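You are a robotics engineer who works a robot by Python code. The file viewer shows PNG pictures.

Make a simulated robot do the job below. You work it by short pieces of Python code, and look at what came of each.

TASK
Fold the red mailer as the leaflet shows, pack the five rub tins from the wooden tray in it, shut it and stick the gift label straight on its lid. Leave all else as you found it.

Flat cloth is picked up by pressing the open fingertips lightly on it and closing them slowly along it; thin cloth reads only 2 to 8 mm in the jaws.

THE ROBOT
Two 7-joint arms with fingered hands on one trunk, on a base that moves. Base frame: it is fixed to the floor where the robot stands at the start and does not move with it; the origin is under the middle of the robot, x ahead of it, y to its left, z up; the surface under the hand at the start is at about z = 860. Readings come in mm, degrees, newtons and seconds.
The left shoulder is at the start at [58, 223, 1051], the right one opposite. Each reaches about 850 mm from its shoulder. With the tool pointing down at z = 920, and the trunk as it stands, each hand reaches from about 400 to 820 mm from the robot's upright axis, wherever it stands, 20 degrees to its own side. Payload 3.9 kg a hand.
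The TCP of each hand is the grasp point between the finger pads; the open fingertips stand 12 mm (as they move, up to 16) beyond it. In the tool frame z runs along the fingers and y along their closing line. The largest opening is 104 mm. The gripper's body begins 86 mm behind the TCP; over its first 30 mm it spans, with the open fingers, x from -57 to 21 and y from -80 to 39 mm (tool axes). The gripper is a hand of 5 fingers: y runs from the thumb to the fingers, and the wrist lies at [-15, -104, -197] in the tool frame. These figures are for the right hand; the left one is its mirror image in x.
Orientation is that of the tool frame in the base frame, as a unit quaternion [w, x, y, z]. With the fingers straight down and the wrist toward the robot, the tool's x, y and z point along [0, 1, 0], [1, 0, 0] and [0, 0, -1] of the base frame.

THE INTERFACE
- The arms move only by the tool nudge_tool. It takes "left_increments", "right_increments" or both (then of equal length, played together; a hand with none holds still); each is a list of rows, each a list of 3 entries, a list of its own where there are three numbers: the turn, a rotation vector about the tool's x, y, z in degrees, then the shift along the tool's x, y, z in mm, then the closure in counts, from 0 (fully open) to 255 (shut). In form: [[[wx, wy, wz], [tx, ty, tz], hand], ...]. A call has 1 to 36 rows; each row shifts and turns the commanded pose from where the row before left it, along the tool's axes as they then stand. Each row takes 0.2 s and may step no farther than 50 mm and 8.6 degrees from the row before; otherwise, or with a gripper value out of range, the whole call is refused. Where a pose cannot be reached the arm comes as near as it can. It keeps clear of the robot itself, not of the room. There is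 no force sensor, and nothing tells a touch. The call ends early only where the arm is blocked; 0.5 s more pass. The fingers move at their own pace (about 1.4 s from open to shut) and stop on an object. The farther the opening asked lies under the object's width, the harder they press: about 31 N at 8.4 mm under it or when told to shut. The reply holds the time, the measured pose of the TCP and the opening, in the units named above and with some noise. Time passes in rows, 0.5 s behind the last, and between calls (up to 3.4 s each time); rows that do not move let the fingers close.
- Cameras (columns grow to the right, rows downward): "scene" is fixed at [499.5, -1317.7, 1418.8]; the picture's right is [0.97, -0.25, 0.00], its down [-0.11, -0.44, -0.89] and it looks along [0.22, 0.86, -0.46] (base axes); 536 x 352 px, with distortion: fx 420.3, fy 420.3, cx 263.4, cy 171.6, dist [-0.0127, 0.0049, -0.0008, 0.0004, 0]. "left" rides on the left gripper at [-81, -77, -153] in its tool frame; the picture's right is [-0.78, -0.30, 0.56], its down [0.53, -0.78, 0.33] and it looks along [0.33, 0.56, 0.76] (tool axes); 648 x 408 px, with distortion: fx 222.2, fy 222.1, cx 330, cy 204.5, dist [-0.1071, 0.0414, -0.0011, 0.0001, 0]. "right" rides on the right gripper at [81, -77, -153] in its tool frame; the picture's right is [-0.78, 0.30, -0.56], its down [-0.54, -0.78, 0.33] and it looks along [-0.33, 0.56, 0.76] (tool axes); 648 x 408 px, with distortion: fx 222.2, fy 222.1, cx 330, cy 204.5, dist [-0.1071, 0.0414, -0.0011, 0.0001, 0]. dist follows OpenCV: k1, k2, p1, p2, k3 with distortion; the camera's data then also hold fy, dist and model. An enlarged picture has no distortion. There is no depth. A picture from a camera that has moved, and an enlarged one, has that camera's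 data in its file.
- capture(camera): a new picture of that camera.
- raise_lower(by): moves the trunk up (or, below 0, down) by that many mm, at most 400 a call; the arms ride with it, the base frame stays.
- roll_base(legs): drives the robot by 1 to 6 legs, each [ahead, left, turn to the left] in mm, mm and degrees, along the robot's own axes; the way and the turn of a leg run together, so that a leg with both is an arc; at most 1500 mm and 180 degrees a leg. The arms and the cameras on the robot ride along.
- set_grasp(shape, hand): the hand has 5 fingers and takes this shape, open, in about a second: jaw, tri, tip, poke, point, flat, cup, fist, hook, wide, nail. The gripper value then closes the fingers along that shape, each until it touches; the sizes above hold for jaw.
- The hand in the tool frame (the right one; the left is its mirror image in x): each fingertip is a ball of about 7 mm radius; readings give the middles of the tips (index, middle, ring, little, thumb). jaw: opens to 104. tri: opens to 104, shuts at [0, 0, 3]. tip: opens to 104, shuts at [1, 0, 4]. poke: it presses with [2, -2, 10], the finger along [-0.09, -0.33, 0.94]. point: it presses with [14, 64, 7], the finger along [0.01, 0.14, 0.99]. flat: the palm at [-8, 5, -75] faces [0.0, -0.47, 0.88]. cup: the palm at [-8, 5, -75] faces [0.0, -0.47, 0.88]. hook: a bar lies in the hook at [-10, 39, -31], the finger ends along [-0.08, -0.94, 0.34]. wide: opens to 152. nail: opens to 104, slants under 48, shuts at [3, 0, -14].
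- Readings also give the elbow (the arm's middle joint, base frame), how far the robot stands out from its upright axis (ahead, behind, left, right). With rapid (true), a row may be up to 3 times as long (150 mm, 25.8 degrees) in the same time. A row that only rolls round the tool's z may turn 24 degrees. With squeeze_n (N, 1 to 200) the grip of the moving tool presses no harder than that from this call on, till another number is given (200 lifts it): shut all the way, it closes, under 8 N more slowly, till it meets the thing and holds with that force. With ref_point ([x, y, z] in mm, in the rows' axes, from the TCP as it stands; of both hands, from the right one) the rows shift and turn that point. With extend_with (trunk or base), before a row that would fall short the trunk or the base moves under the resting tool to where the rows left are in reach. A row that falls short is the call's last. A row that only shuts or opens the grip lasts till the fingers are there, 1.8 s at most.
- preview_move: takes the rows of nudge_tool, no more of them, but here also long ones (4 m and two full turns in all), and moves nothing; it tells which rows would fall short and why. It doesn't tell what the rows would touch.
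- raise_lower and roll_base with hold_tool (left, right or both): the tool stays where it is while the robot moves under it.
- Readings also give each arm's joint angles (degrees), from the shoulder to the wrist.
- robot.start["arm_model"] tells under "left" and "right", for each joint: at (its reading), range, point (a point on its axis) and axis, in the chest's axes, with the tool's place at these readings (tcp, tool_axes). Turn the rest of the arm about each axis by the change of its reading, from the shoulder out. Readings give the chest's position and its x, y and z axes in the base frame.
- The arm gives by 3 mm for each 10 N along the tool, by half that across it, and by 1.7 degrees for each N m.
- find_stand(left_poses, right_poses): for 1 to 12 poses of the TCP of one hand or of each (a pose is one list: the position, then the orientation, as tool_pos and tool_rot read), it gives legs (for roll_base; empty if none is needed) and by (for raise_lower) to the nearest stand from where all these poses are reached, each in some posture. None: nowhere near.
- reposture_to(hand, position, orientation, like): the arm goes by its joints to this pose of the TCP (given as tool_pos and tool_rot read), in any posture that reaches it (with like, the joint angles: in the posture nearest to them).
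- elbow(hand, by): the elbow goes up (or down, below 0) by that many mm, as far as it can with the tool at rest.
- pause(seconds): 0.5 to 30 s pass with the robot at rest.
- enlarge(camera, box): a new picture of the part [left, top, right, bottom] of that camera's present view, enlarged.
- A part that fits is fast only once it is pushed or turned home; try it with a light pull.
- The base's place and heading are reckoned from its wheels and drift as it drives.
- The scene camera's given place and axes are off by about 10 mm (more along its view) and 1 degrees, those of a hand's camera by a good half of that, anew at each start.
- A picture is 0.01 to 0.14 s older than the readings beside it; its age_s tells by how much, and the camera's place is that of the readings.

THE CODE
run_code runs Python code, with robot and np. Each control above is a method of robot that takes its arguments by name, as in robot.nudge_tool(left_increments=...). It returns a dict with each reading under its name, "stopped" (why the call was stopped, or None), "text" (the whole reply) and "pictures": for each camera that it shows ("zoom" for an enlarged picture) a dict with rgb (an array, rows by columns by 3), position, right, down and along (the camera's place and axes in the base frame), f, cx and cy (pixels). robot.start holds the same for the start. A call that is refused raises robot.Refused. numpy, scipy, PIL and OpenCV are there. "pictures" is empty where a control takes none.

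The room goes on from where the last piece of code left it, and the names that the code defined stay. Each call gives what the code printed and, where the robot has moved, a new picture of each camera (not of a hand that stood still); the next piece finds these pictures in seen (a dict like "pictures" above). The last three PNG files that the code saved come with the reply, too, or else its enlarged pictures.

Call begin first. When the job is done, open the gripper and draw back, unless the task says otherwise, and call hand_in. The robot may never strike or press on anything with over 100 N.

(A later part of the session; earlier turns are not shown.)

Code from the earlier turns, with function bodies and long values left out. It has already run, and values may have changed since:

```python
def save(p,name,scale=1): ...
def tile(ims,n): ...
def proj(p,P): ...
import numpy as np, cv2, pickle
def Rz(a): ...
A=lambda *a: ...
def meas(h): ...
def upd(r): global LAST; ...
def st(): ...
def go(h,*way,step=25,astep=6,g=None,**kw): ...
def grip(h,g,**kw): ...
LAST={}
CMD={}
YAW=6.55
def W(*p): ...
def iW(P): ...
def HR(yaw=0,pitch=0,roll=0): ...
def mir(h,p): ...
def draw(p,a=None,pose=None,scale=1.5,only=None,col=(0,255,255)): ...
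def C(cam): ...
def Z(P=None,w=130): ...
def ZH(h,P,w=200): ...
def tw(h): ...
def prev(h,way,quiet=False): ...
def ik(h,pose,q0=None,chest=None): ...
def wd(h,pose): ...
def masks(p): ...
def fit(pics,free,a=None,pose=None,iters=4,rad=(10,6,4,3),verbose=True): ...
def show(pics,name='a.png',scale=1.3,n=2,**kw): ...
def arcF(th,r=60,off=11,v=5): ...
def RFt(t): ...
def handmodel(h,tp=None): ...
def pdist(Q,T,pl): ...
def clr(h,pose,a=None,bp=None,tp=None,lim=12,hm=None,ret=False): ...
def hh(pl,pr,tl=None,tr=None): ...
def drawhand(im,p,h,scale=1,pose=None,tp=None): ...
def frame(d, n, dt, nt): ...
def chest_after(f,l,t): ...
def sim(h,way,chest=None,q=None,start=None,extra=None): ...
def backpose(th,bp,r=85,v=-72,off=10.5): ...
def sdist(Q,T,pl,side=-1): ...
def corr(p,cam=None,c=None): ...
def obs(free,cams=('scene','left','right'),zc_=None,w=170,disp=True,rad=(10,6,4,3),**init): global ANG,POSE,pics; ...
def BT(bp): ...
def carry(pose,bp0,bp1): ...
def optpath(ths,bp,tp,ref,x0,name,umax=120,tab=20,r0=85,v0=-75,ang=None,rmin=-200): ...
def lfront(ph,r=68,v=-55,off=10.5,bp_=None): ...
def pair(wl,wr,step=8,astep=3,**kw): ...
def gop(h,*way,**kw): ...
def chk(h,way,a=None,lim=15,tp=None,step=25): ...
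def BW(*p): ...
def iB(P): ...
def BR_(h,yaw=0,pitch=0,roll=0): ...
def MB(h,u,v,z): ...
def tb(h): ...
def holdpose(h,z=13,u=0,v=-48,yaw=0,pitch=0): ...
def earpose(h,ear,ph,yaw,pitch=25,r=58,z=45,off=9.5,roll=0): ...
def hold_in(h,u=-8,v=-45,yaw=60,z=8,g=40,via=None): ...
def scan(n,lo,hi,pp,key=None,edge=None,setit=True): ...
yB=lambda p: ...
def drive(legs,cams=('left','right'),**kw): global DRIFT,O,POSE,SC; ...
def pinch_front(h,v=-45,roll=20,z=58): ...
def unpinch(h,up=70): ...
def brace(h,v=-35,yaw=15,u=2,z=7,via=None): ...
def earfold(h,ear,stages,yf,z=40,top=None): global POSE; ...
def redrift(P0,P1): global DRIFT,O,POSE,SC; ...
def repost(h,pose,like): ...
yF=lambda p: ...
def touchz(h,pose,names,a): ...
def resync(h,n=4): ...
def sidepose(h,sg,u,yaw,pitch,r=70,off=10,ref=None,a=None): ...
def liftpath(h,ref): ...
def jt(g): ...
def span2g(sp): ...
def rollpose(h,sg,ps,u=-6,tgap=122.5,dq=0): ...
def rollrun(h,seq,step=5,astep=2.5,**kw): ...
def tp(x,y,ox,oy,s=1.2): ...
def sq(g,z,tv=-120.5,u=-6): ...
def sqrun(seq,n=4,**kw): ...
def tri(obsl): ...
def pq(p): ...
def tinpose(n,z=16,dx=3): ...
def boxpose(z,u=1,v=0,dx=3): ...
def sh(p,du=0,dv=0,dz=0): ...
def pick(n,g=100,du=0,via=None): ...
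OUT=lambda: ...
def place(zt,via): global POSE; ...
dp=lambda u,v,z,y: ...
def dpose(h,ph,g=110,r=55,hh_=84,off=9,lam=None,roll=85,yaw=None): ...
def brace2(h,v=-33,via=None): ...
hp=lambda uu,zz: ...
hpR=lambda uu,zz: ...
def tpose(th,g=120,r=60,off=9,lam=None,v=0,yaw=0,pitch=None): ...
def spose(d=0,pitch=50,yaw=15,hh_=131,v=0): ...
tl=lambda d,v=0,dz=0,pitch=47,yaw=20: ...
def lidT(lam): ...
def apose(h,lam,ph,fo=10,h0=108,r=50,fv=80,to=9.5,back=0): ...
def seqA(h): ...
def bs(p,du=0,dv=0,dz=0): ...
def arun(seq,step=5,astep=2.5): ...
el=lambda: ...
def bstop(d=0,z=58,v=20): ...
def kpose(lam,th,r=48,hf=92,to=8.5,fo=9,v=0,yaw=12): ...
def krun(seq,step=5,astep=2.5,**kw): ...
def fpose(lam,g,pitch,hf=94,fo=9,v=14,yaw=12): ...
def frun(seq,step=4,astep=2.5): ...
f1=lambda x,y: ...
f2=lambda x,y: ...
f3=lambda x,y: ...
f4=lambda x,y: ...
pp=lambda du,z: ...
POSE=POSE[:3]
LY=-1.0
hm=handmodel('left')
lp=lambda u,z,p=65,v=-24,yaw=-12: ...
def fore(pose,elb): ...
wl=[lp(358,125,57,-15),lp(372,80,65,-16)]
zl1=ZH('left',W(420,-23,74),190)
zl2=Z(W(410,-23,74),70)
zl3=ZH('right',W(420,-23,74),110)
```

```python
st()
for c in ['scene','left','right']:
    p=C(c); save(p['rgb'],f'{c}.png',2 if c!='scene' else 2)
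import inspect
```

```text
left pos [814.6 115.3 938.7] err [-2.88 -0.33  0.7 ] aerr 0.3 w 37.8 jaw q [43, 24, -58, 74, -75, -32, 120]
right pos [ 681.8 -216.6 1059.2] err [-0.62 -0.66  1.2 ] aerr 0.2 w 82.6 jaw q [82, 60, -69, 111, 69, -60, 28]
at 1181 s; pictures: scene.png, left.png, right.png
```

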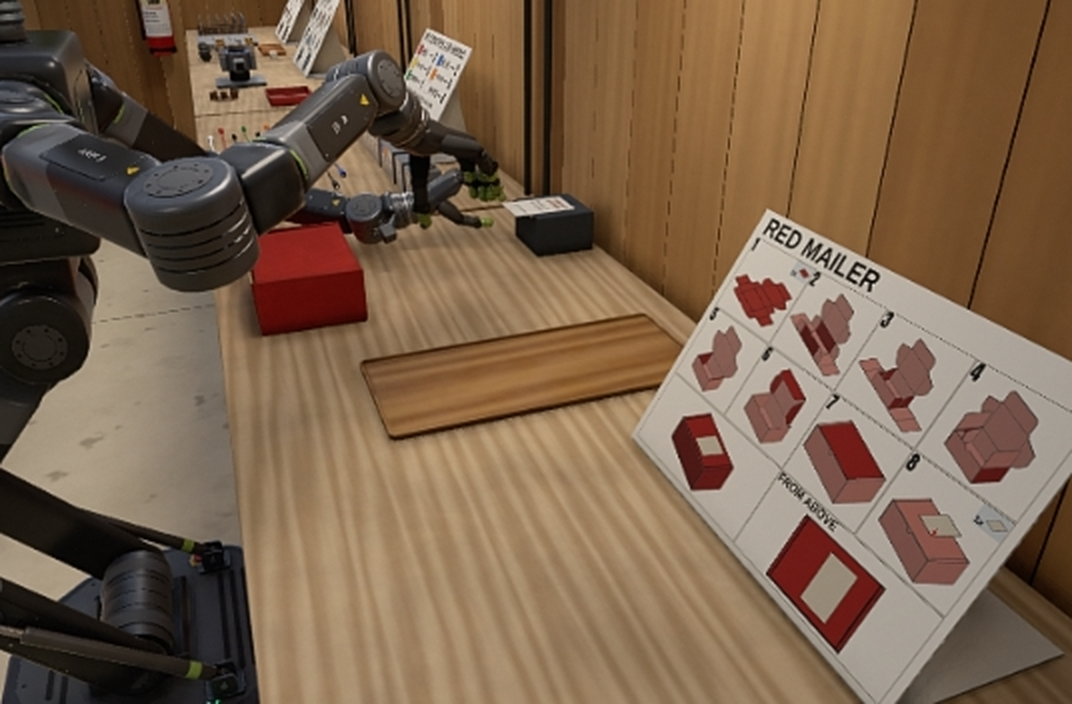

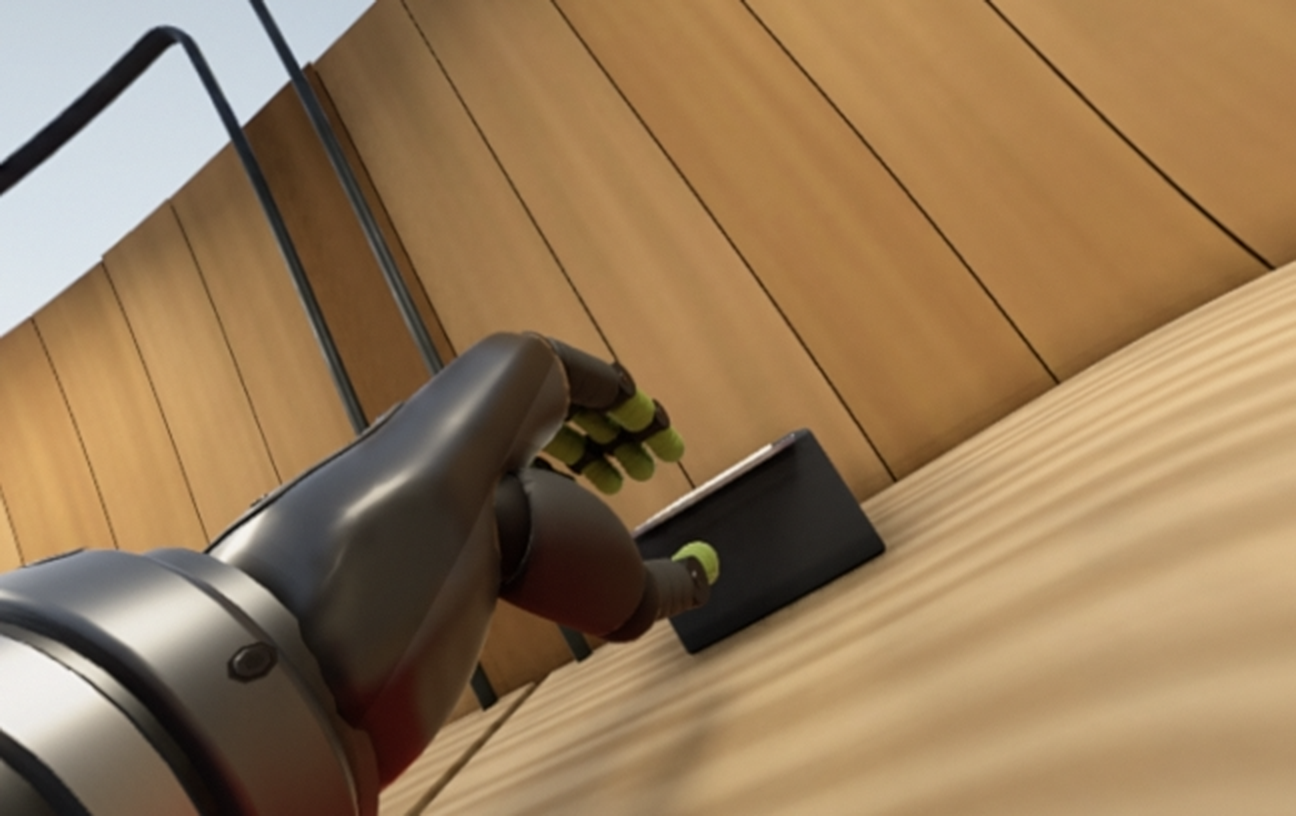

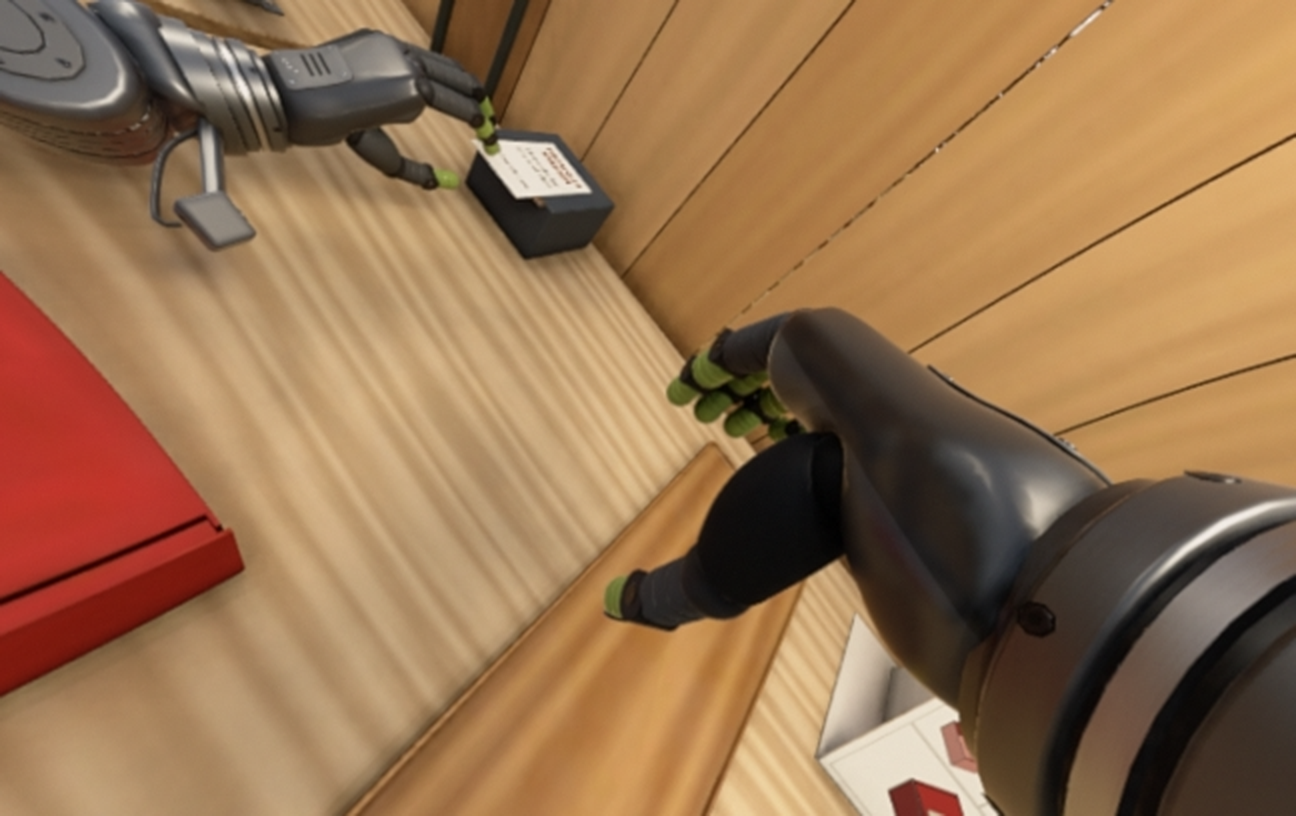

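```python
r=robot.enlarge(camera='scene',box=[320,195,536,345]); save(r['pictures']['zoom']['rgb'],'a.png',1.6)
p=ZH('right',W(420,-23,75),110); save(p['rgb'],'b.png',1.3)
p=ZH('left',W(410,-23,75),140); save(p['rgb'],'c.png',1.3)
print(tw('left'))
for g in (165,200,230,255):
    t=jt(g); print(g,np.round(t,1).tolist())
```

```text
left tips W [[382.1, -24.8, 101.9], [384.8, -7.8, 101.3], [386.2, 7.6, 104.2], [379.5, 26.4, 111.1], [360.4, -14.6, 56.1]] err [-2.88 -0.33  0.7 ] aerr 0.3
None
165 [[6.0, 25.8, 4.0], [-11.0, 25.8, 4.0], [-27.0, 26.2, 0.0], [-42.0, 27.0, -11.5], [-0.3, -26.0, 3.0]]
200 [[6.0, 18.5, 4.0], [-11.0, 18.5, 4.0], [-27.0, 19.0, 0.0], [-42.0, 20.0, -11.5], [-0.3, -19.0, 3.0]]
230 [[6.0, 12.2, 4.0], [-11.0, 12.2, 4.0], [-27.0, 13.0, 0.0], [-42.0, 14.5, -11.8], [-0.1, -13.0, 3.0]]
255 [[6.0, 7.0, 4.0], [-11.0, 7.0, 4.0], [-27.0, 8.0, 0.0], [-42.0, 10.0, -12.0], [0.0, -8.0, 3.0]]
at 1181 s; pictures: a.png, b.png, c.png
```

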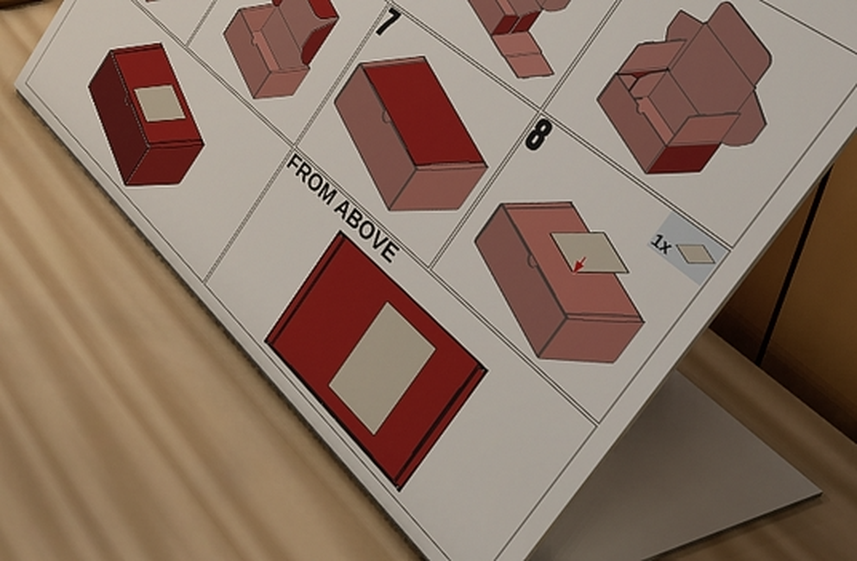

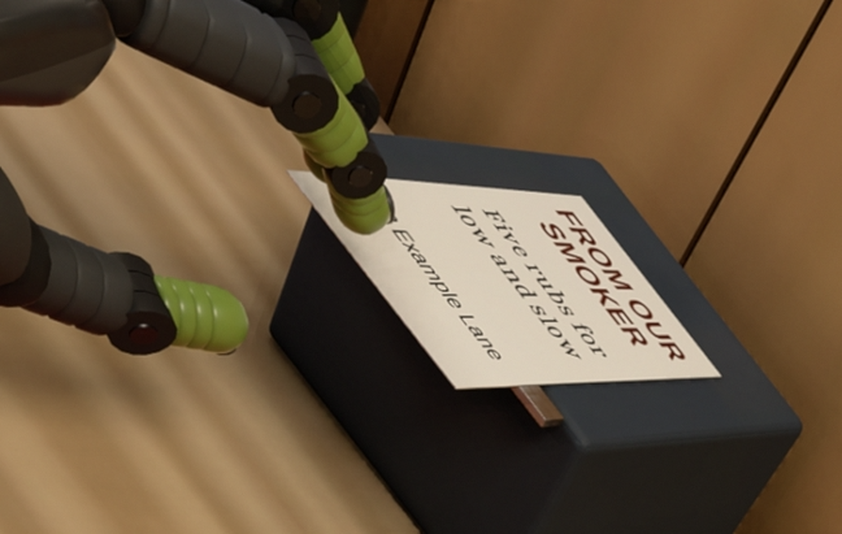

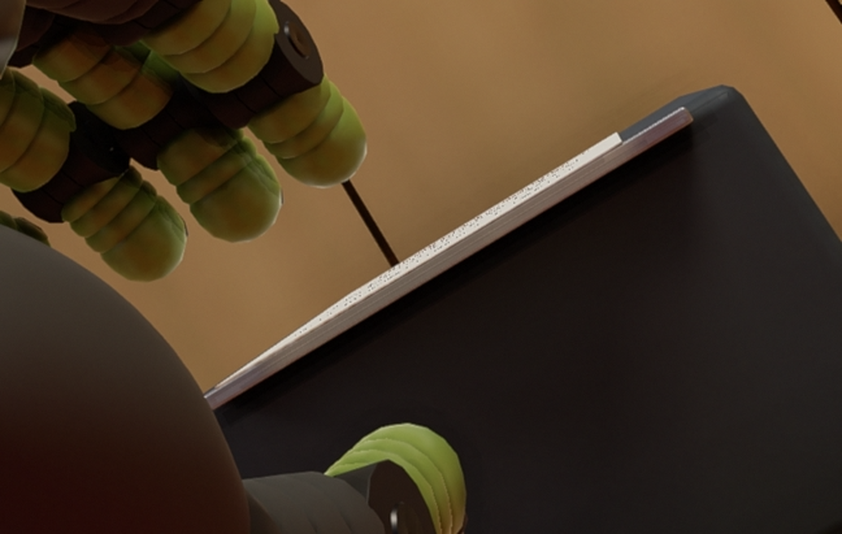

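```python
gop('left',lp(395,79,65,-19),lp(412,77,65,-22),step=8)
st(); el(); tw('left')
grip('left',215); tw('left')
p=ZH('right',W(420,-23,75),110); save(p['rgb'],'b.png',1.3)
p=ZH('left',W(410,-23,75),110); save(p['rgb'],'c.png',1.3)
p=Z(W(300,-23,60),140); save(p['rgb'],'a.png',1.3)
```

```text
left pos [856.  114.6 934.3] err [-1.9   0.36 -0.7 ] aerr 0.2 w 37.8 jaw q [49, 18, -60, 60, -84, -31, 133]
right pos [ 682.1 -217.  1059. ] err [-0.32 -1.06  1.  ] aerr 0.2 w 82.6 jaw q [81, 60, -69, 111, 69, -60, 28]
elbows [-59. 193. 133.] [-128. -614.  312.]
left tips W [[423.1, -30.2, 97.6], [425.8, -13.3, 97.0], [427.2, 2.1, 99.8], [420.5, 20.9, 106.8], [401.5, -20.0, 51.7]] err [-1.9   0.36 -0.7 ] aerr 0.2
left tips W [[417.5, -28.7, 86.7], [421.8, -12.5, 88.3], [423.4, 2.7, 90.0], [416.1, 20.9, 97.4], [406.6, -20.6, 60.9]] err [-2.3   0.26 -0.8 ] aerr 0.3
at 1184 s; pictures: scene, left, b.png, c.png, a.png
```

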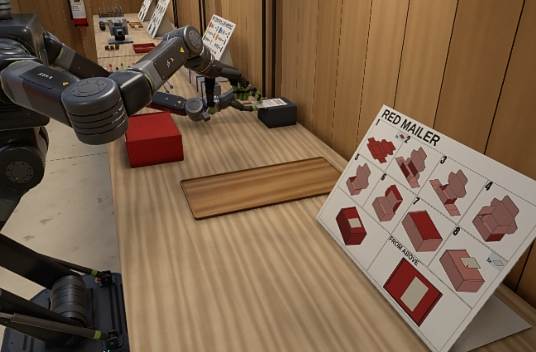

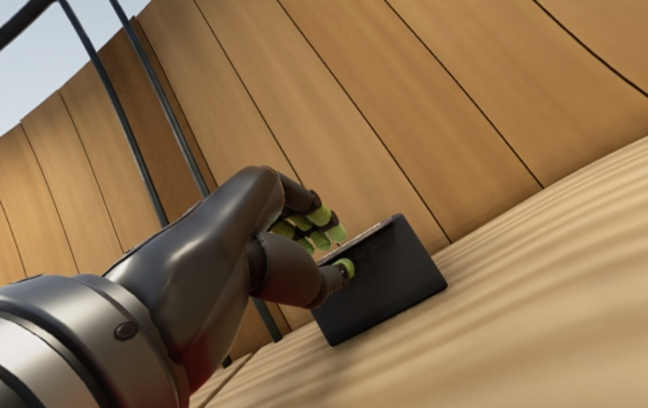

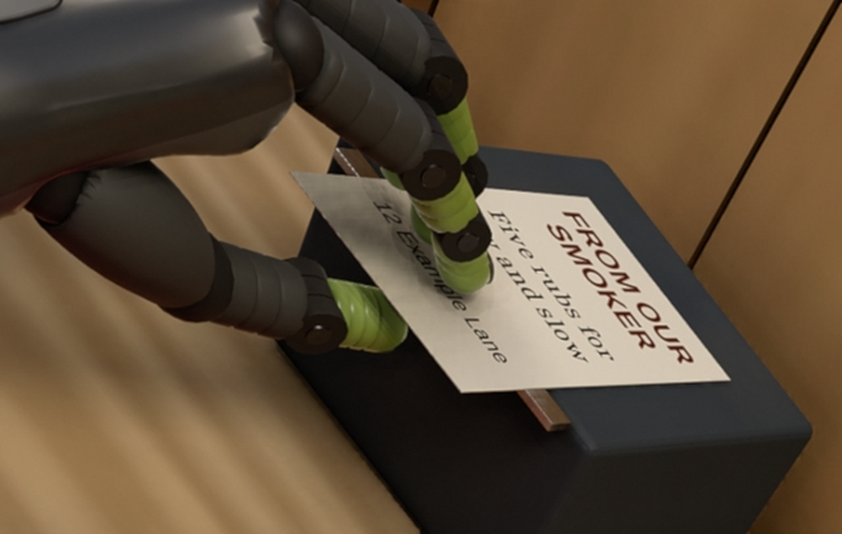

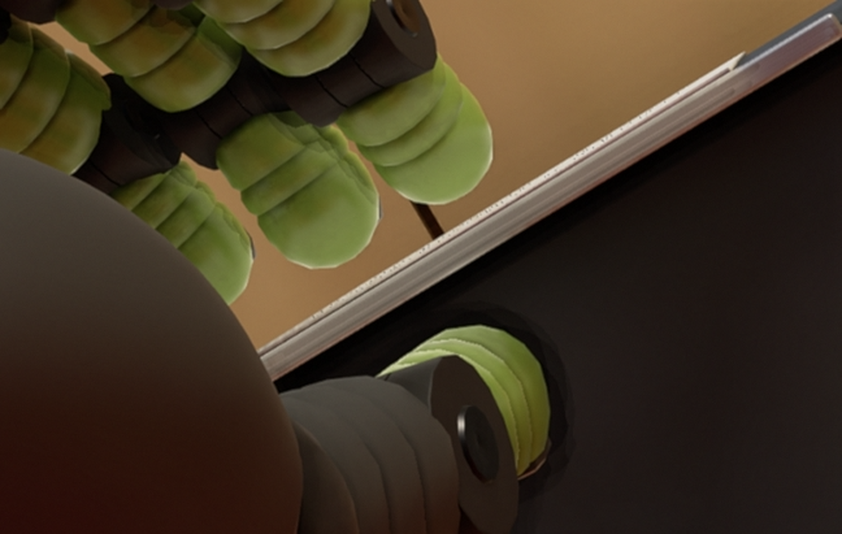

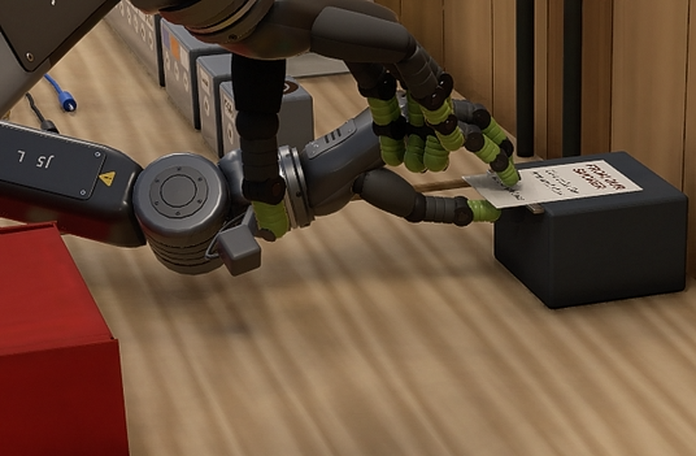

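```python
go('left',lp(412,78.5,65,-22),step=8)
grip('left',235,squeeze_n=12); tw('left')
grip('left',255); st(); tw('left')
p=ZH('right',W(420,-23,75),110); save(p['rgb'],'b.png',1.3)
p=ZH('left',W(410,-23,75),110); save(p['rgb'],'c.png',1.3)
p=Z(W(430,-23,70),70); save(p['rgb'],'a.png',1.3)
```

```text
left tips W [[416.9, -29.3, 85.8], [421.3, -12.7, 85.9], [422.1, 3.3, 88.0], [414.5, 20.2, 94.9], [409.4, -21.6, 66.1]] err [-1.1  -0.04 -0.6 ] aerr 0.2
left pos [857.3 113.7 936.8] err [-0.6  -0.54  0.3 ] aerr 0.2 w 0.8 jaw q [49, 18, -60, 60, -84, -31, 133]
right pos [ 681.8 -216.2 1057.9] err [-0.62 -0.26 -0.1 ] aerr 0.2 w 82.6 jaw q [81, 60, -69, 111, 69, -60, 28]
left tips W [[415.6, -29.1, 81.4], [419.3, -12.9, 82.4], [419.9, 4.3, 82.2], [410.5, 21.9, 86.3], [409.5, -22.0, 71.5]] err [-0.6  -0.54  0.3 ] aerr 0.2
at 1186 s; pictures: scene, left, b.png, c.png, a.png
```

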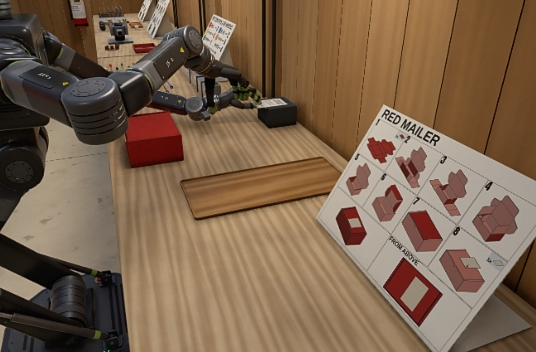

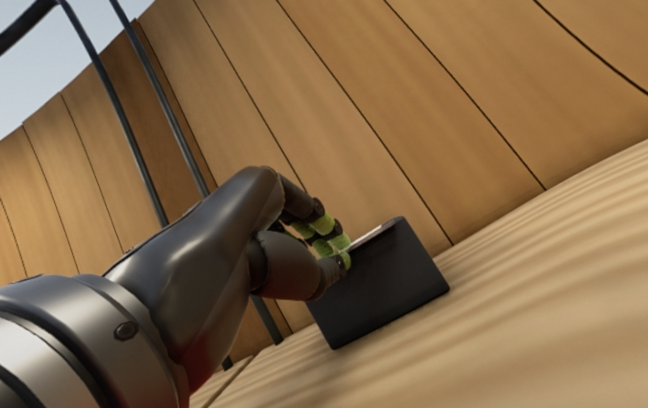

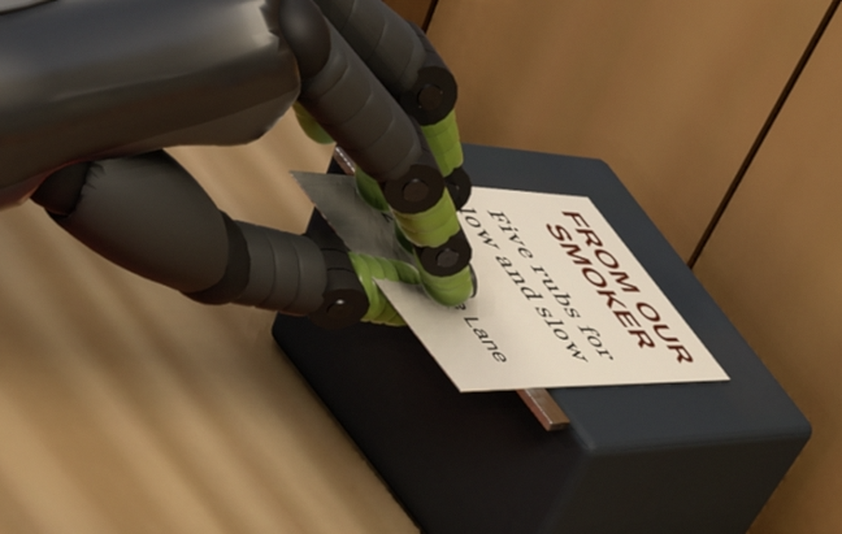

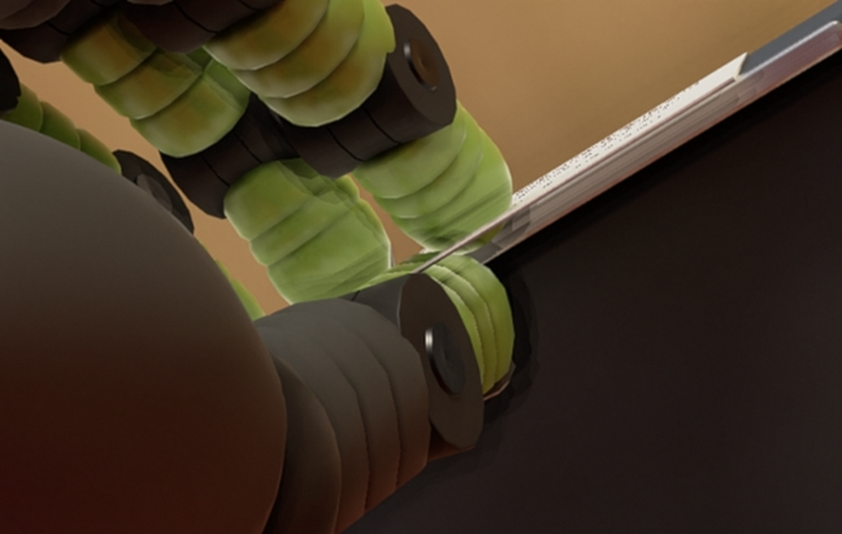

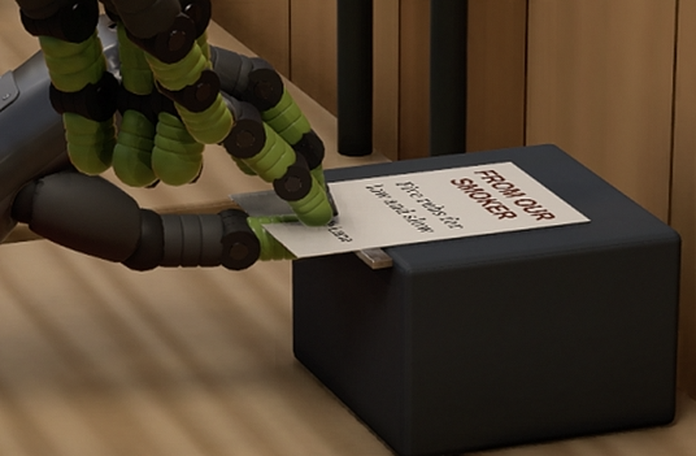

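```python
go('left',lp(402,80,65,-22),step=2.5)
st(); tw('left')
p=ZH('right',W(420,-23,75),110); save(p['rgb'],'b.png',1.3)
p=ZH('left',W(410,-23,75),110); save(p['rgb'],'c.png',1.3)
p=Z(W(430,-23,70),70); save(p['rgb'],'a.png',1.3)
```

```text
left pos [845.  114.4 937.8] err [-2.97  1.31 -0.2 ] aerr 0.1 w 0.2 jaw q [47, 20, -59, 64, -82, -31, 129]
right pos [ 681.7 -215.8 1058. ] err [-0.72  0.14  0.  ] aerr 0.2 w 82.6 jaw q [81, 60, -69, 111, 69, -60, 28]
left tips W [[403.4, -27.0, 82.4], [407.2, -10.8, 83.4], [407.3, 5.8, 82.7], [398.5, 24.0, 87.3], [398.1, -19.6, 73.2]] err [-2.97  1.31 -0.2 ] aerr 0.1
at 1187 s; pictures: scene, left, b.png, c.png, a.png
```

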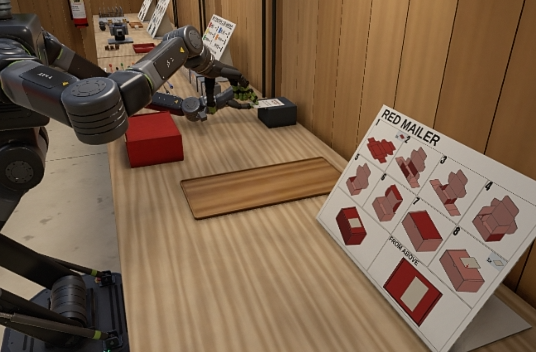

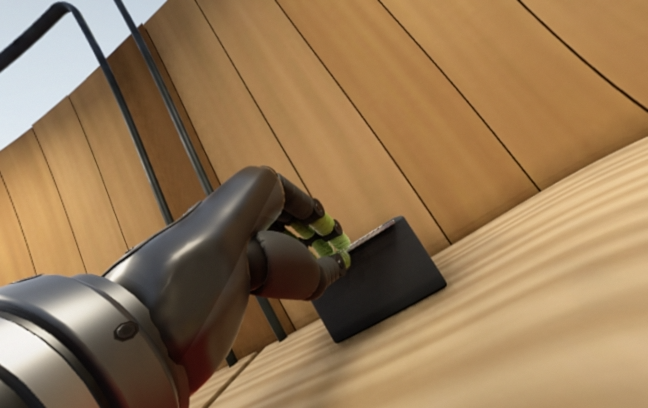

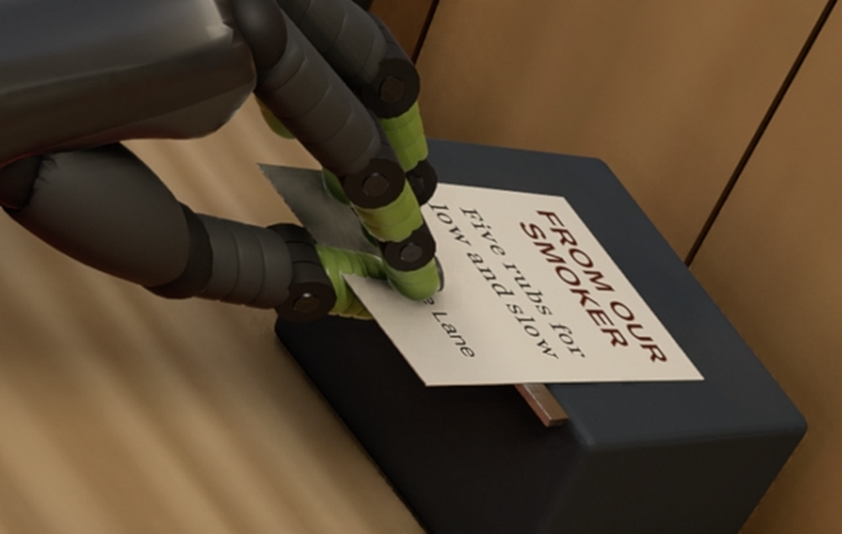

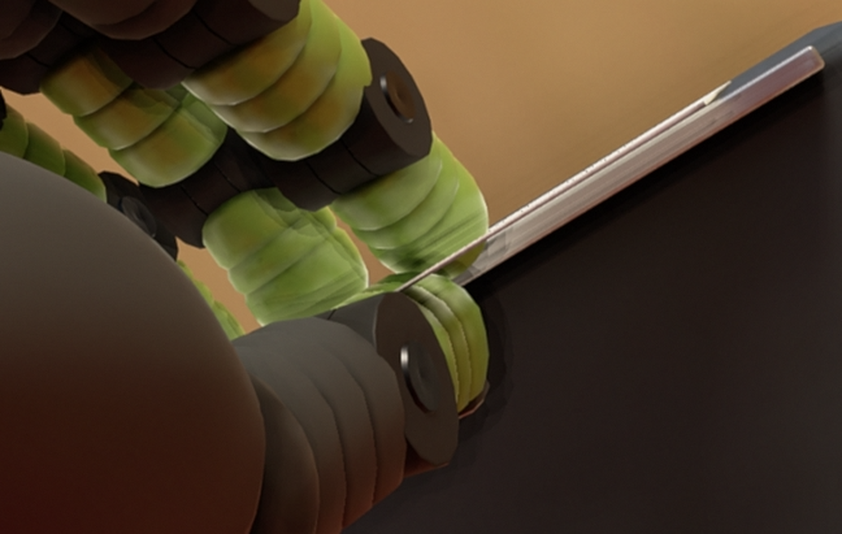

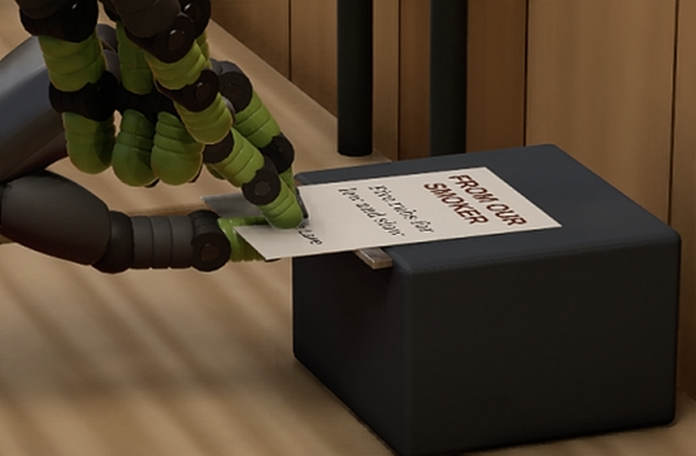

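```python
go('left',lp(390,100,65,-22),step=4)
st(); tw('left'); el()
p=ZH('right',W(420,-23,85),110); save(p['rgb'],'b.png',1.3)
p=ZH('left',W(410,-23,90),110); save(p['rgb'],'c.png',1.3)
p=Z(W(430,-23,80),70); save(p['rgb'],'a.png',1.3)
```

```text
left pos [833.3 111.7 957.5] err [-2.75 -0.03 -0.5 ] aerr 0.3 w 0.2 jaw q [46, 22, -56, 71, -74, -30, 119]
right pos [ 681.7 -215.9 1058. ] err [-0.72  0.04  0.  ] aerr 0.2 w 82.6 jaw q [81, 60, -69, 111, 69, -60, 28]
left tips W [[391.5, -28.3, 102.1], [394.1, -12.0, 102.5], [392.9, 4.7, 102.3], [386.6, 22.7, 106.9], [386.4, -22.4, 93.5]] err [-2.75 -0.03 -0.5 ] aerr 0.3
elbows [-73. 213. 123.] [-128. -614.  312.]
at 1189 s; pictures: scene, left, b.png, c.png, a.png
```

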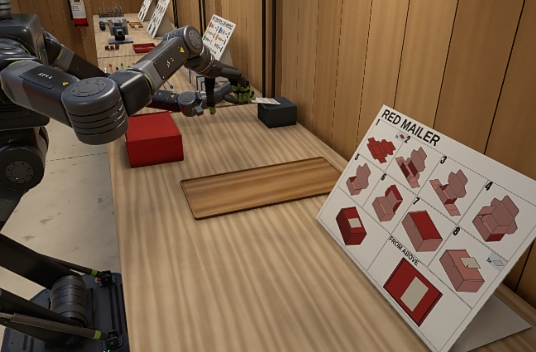

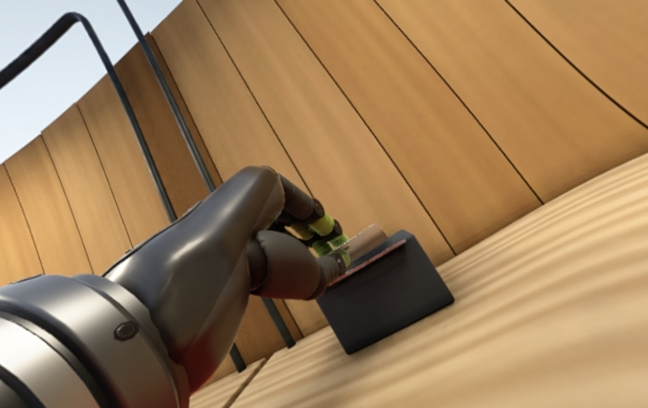

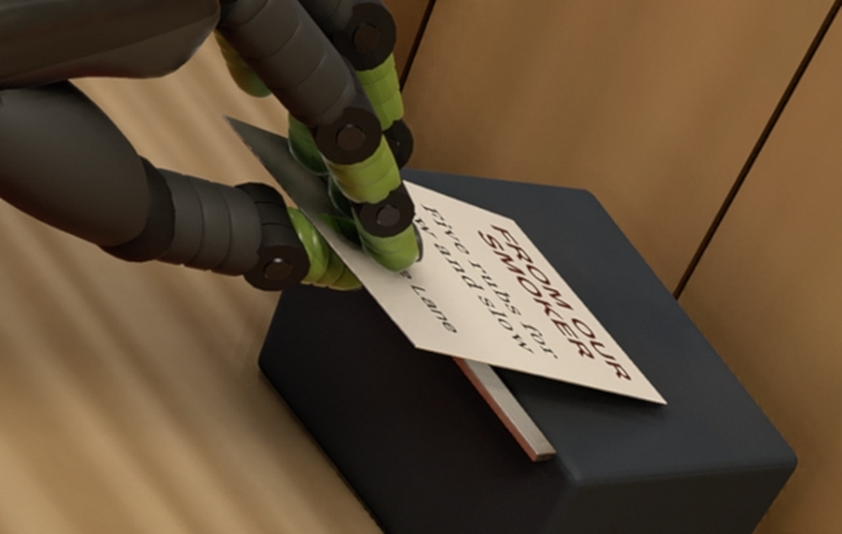

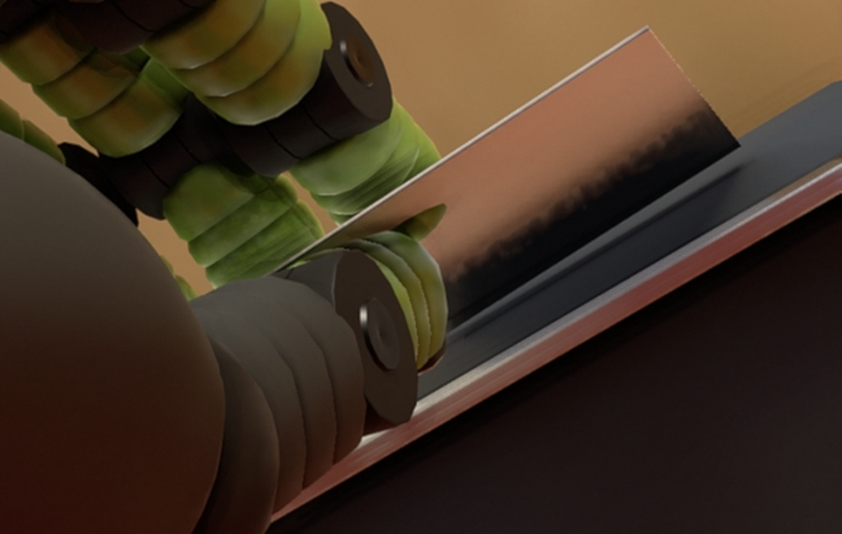

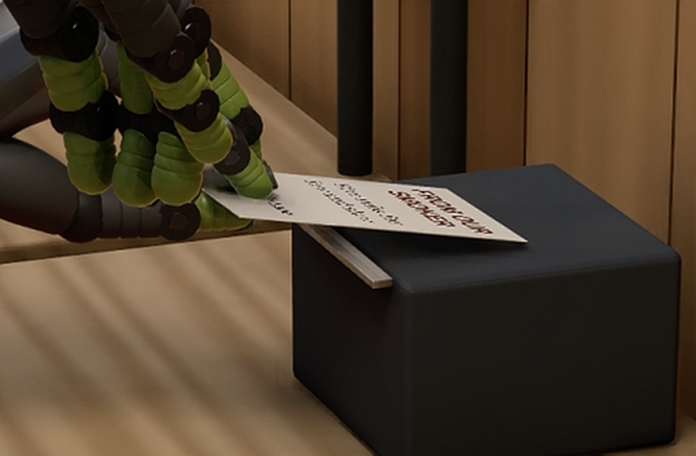

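```python
go('left',lp(386,125,65,-22),step=4)
p=Z(W(430,-23,100),80); a1=p['rgb']
go('left',lp(382,165,65,-22),step=5)
st(); tw('left'); el()
p=ZH('right',W(420,-23,135),130); save(p['rgb'],'b.png',1.3); pr=p
p=ZH('left',W(410,-23,140),130); save(p['rgb'],'c.png',1.3); pl=p
p=Z(W(430,-23,130),80); save(tile([a1,p['rgb']],2),'a.png',1.1); ps=p
```

```text
left pos [ 825.4  111.2 1022.7] err [-2.7   0.39 -0.3 ] aerr 0.3 w 0.5 jaw q [49, 26, -56, 82, -53, -32, 100]
right pos [ 681.7 -215.8 1058.2] err [-0.72  0.14  0.2 ] aerr 0.2 w 82.6 jaw q [81, 60, -69, 111, 69, -60, 28]
left tips W [[384.5, -27.4, 168.3], [386.1, -11.6, 167.7], [386.2, 4.6, 166.2], [378.6, 23.1, 172.1], [378.5, -22.0, 158.7]] err [-2.7   0.39 -0.3 ] aerr 0.3
elbows [-69. 239. 144.] [-128. -614.  312.]
at 1193 s; pictures: scene, left, b.png, c.png, a.png
```

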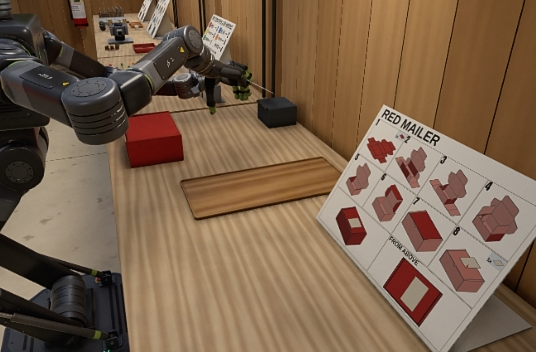

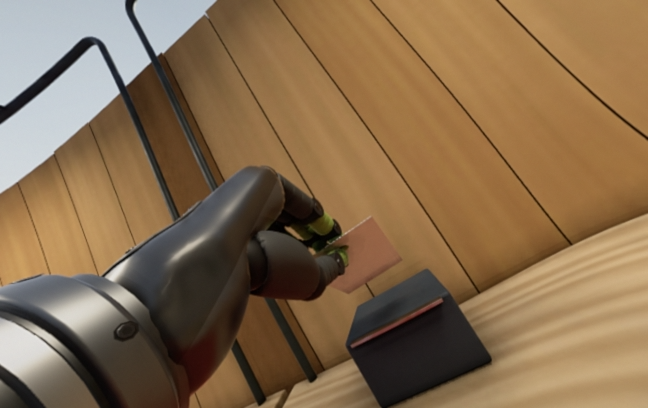

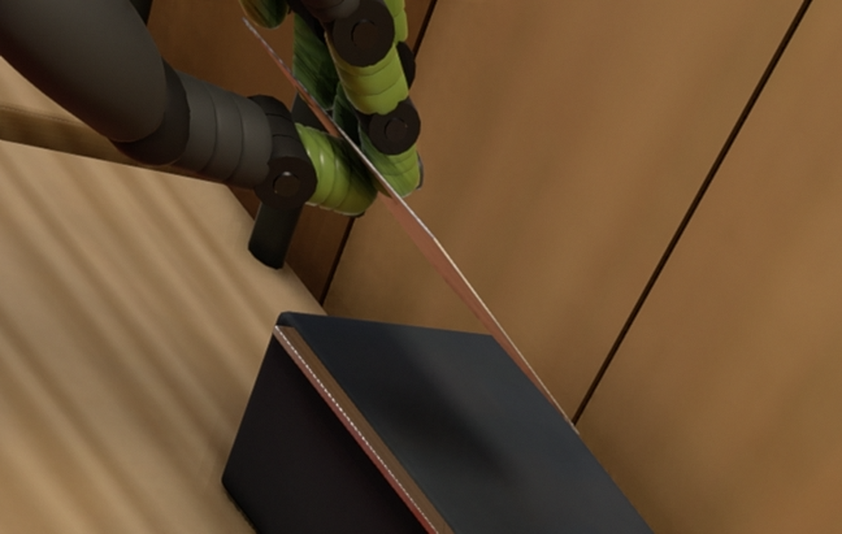

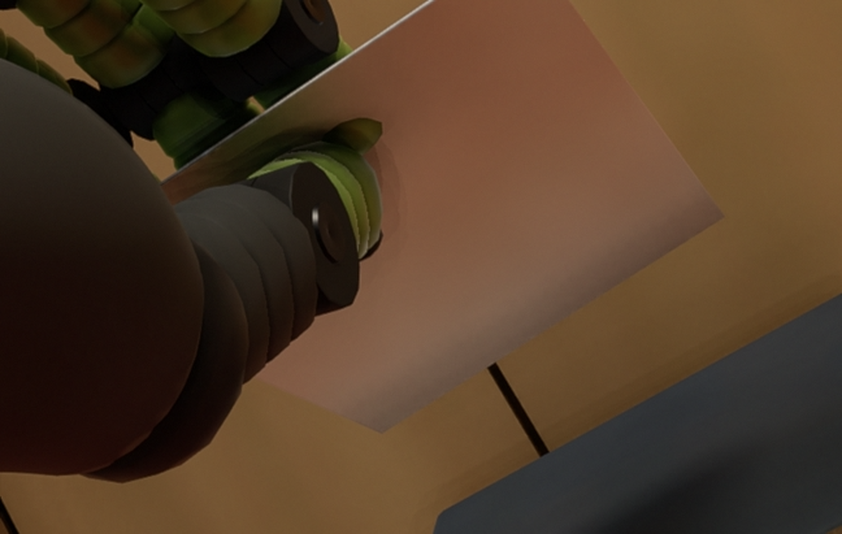

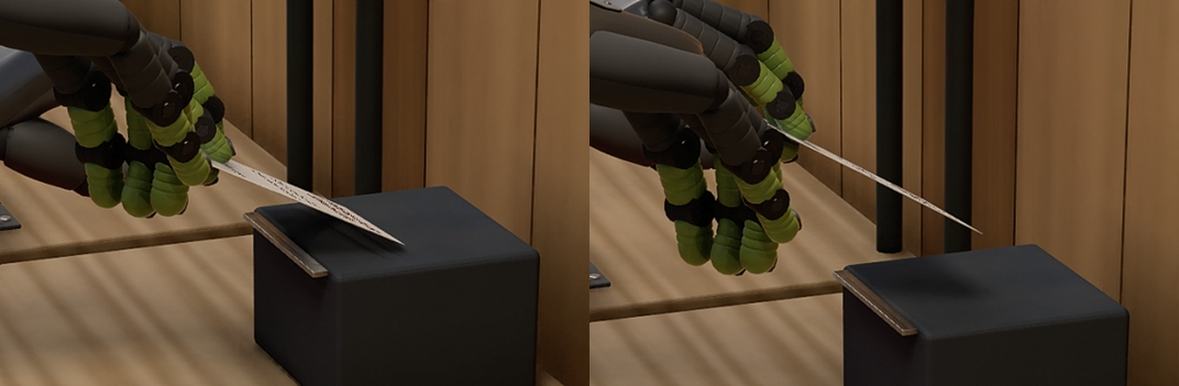

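```python
pl=ZH('left',W(405,-27,150),170); save(pl['rgb'],'c.png',1.5)
pr=ZH('right',W(410,-27,145),150); save(pr['rgb'],'b.png',1.5)
print(pl['rgb'].shape,pr['rgb'].shape,ps['rgb'].shape)
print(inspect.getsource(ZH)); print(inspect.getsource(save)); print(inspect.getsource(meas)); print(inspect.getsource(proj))
```

```text
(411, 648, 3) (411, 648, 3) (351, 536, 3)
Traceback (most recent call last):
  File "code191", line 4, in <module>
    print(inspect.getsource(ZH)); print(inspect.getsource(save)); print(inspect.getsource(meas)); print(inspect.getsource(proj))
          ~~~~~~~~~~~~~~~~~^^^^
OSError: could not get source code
at 1193 s; pictures: c.png, b.png
```

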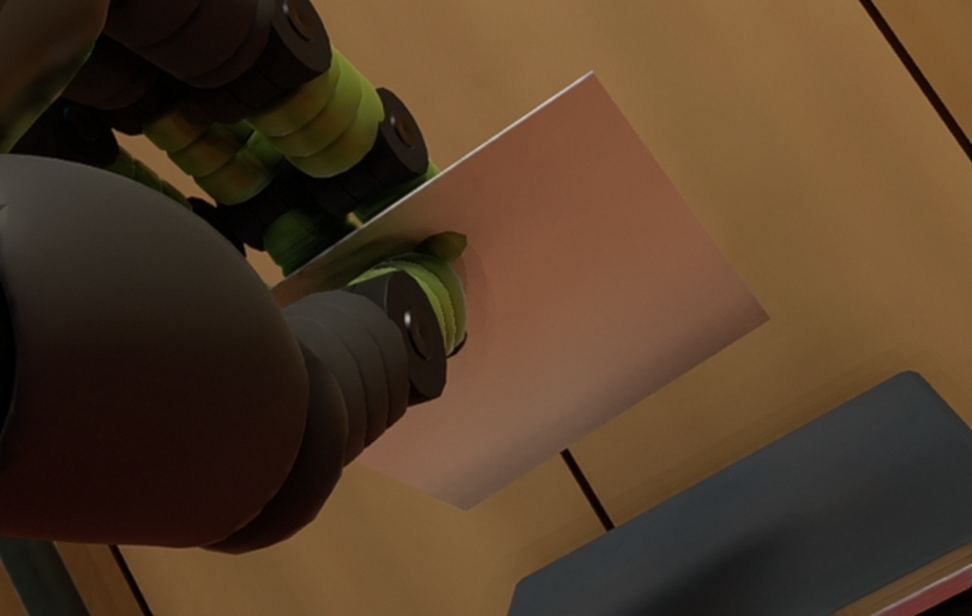

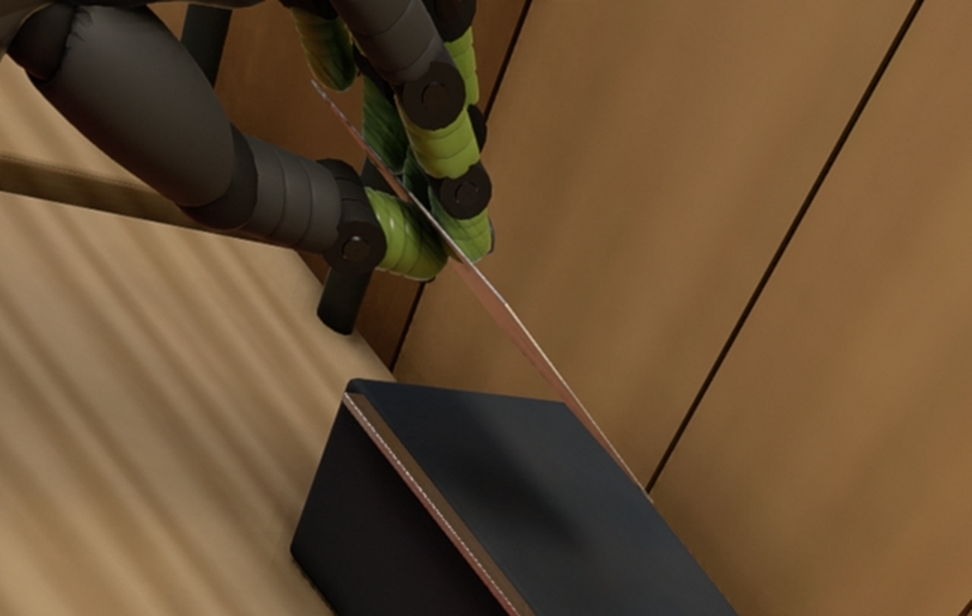

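```python
from scipy.optimize import least_squares
from scipy.spatial.transform import Rotation as Rot
LW,LL=76.5,115.
def lcorn(c,R,w=LW,l=LL):
    return {k:c+R@A(a*l/2,b*w/2,0) for k,(a,b) in dict(NL=(-1,1),NR=(-1,-1),FL=(1,1),FR=(1,-1)).items()}
def lfit(pts,lines,c0,R0,free=False):
    def res(x):
        R=Rot.from_rotvec(x[3:6]).as_matrix()@R0; c=c0+x[:3]
        K=lcorn(c,R,*( (LW+x[6],LL+x[7]) if free else (LW,LL))); r=[]
        for p,k,uv in pts: r+=list((proj(p,K[k])-A(*uv))*np.linalg.norm(K[k]-p['position'])/p['f'])
        for p,k1,k2,uv in lines:
            a,b=proj(p,K[k1]),proj(p,K[k2]); d=(b-a)/np.linalg.norm(b-a); e=A(*uv)-a
            r.append((d[0]*e[1]-d[1]*e[0])*np.linalg.norm(c-p['position'])/p['f'])
        return np.array(r)
    s=least_squares(res,np.zeros(8 if free else 6),x_scale=[1,1,1,.01,.01,.01]+([1,1] if free else []))
    x=s.x; R=Rot.from_rotvec(x[3:6]).as_matrix()@R0; c=c0+x[:3]
    print('res',np.round(s.fun,1),x[6:])
    return c,R
def ldesc(c,R):
    e=Rot.from_matrix(Rz(YAW).T@R).as_euler('ZYX',degrees=True)
    print('centre W',np.round(iW(c),1),'yaw,pitch(down),roll',np.round(e,1),{k:np.round(iW(v),1).tolist() for k,v in lcorn(c,R).items()})
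s_=lambda x,y,k=1.5:((x+.5)/k-.5,(y+.5)/k-.5)
ptsL=[(pl,'NR',s_(593,71)),(pl,'FR',s_(769,319)),(pl,'FL',s_(466,511))]
linL=[(pl,'NR','NL',s_(290,276)),(pl,'NL','FL',s_(358,463))]
ptsR=[(pr,'NL',s_(312,81)),(pr,'NR',s_(506,305)),(pr,'FR',s_(653,502))]
c0=W(420,-30,135); R0=Rz(YAW)@Rot.from_euler('y',30,degrees=True).as_matrix()
c,R=lfit(ptsL,linL,c0,R0); ldesc(c,R)
c,R=lfit(ptsL+ptsR,linL,c0,R0); ldesc(c,R)
c2,R2=lfit(ptsL+ptsR,linL,c0,R0,True); ldesc(c2,R2)
Pm,Rm=meas('left'); LC=Rm.T@(c-Pm); LR=Rm.T@R; print(LC,np.round(LR,3))
```

```text
res [-0.  -0.   0.  -0.  -0.   0.   0.   0.1] []
centre W [419.5 -25.4 140.6] yaw,pitch(down),roll [-1.  30.4 -3. ] {'NL': [369.5, 13.7, 168.0], 'NR': [370.3, -62.8, 171.4], 'FL': [468.7, 12.0, 109.7], 'FR': [469.4, -64.4, 113.2]}
res [-1.  -0.1 -0.5 -0.3 -1.1 -0.1 -0.3  0.5 -0.   0.4  0.4  1.6 -0.8 -0.5] []
centre W [417.4 -24.9 141.3] yaw,pitch(down),roll [-1.3 30.2 -2.9] {'NL': [367.5, 14.4, 168.5], 'NR': [367.8, -62.0, 171.9], 'FL': [466.9, 12.3, 110.6], 'FR': [467.2, -64.2, 114.0]}
res [-1.1 -0.1 -0.6 -0.3 -0.9 -0.2 -0.1  0.9 -0.2  0.3 -0.   1.3 -0.9 -0.3] [-0.5  -0.53]
centre W [416.9 -25.1 141.4] yaw,pitch(down),roll [-1.2 30.3 -3. ] {'NL': [367.1, 14.2, 168.7], 'NR': [367.5, -62.2, 172.1], 'FL': [466.4, 12.1, 110.6], 'FR': [466.7, -64.3, 114.1]}
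[ 4.31 -5.05 44.3 ] [[ 0.16  0.98  0.14]
 [-0.09 -0.13  0.99]
 [ 0.98 -0.17  0.07]]
at 1193 s; pictures: none, as the robot has not moved
```

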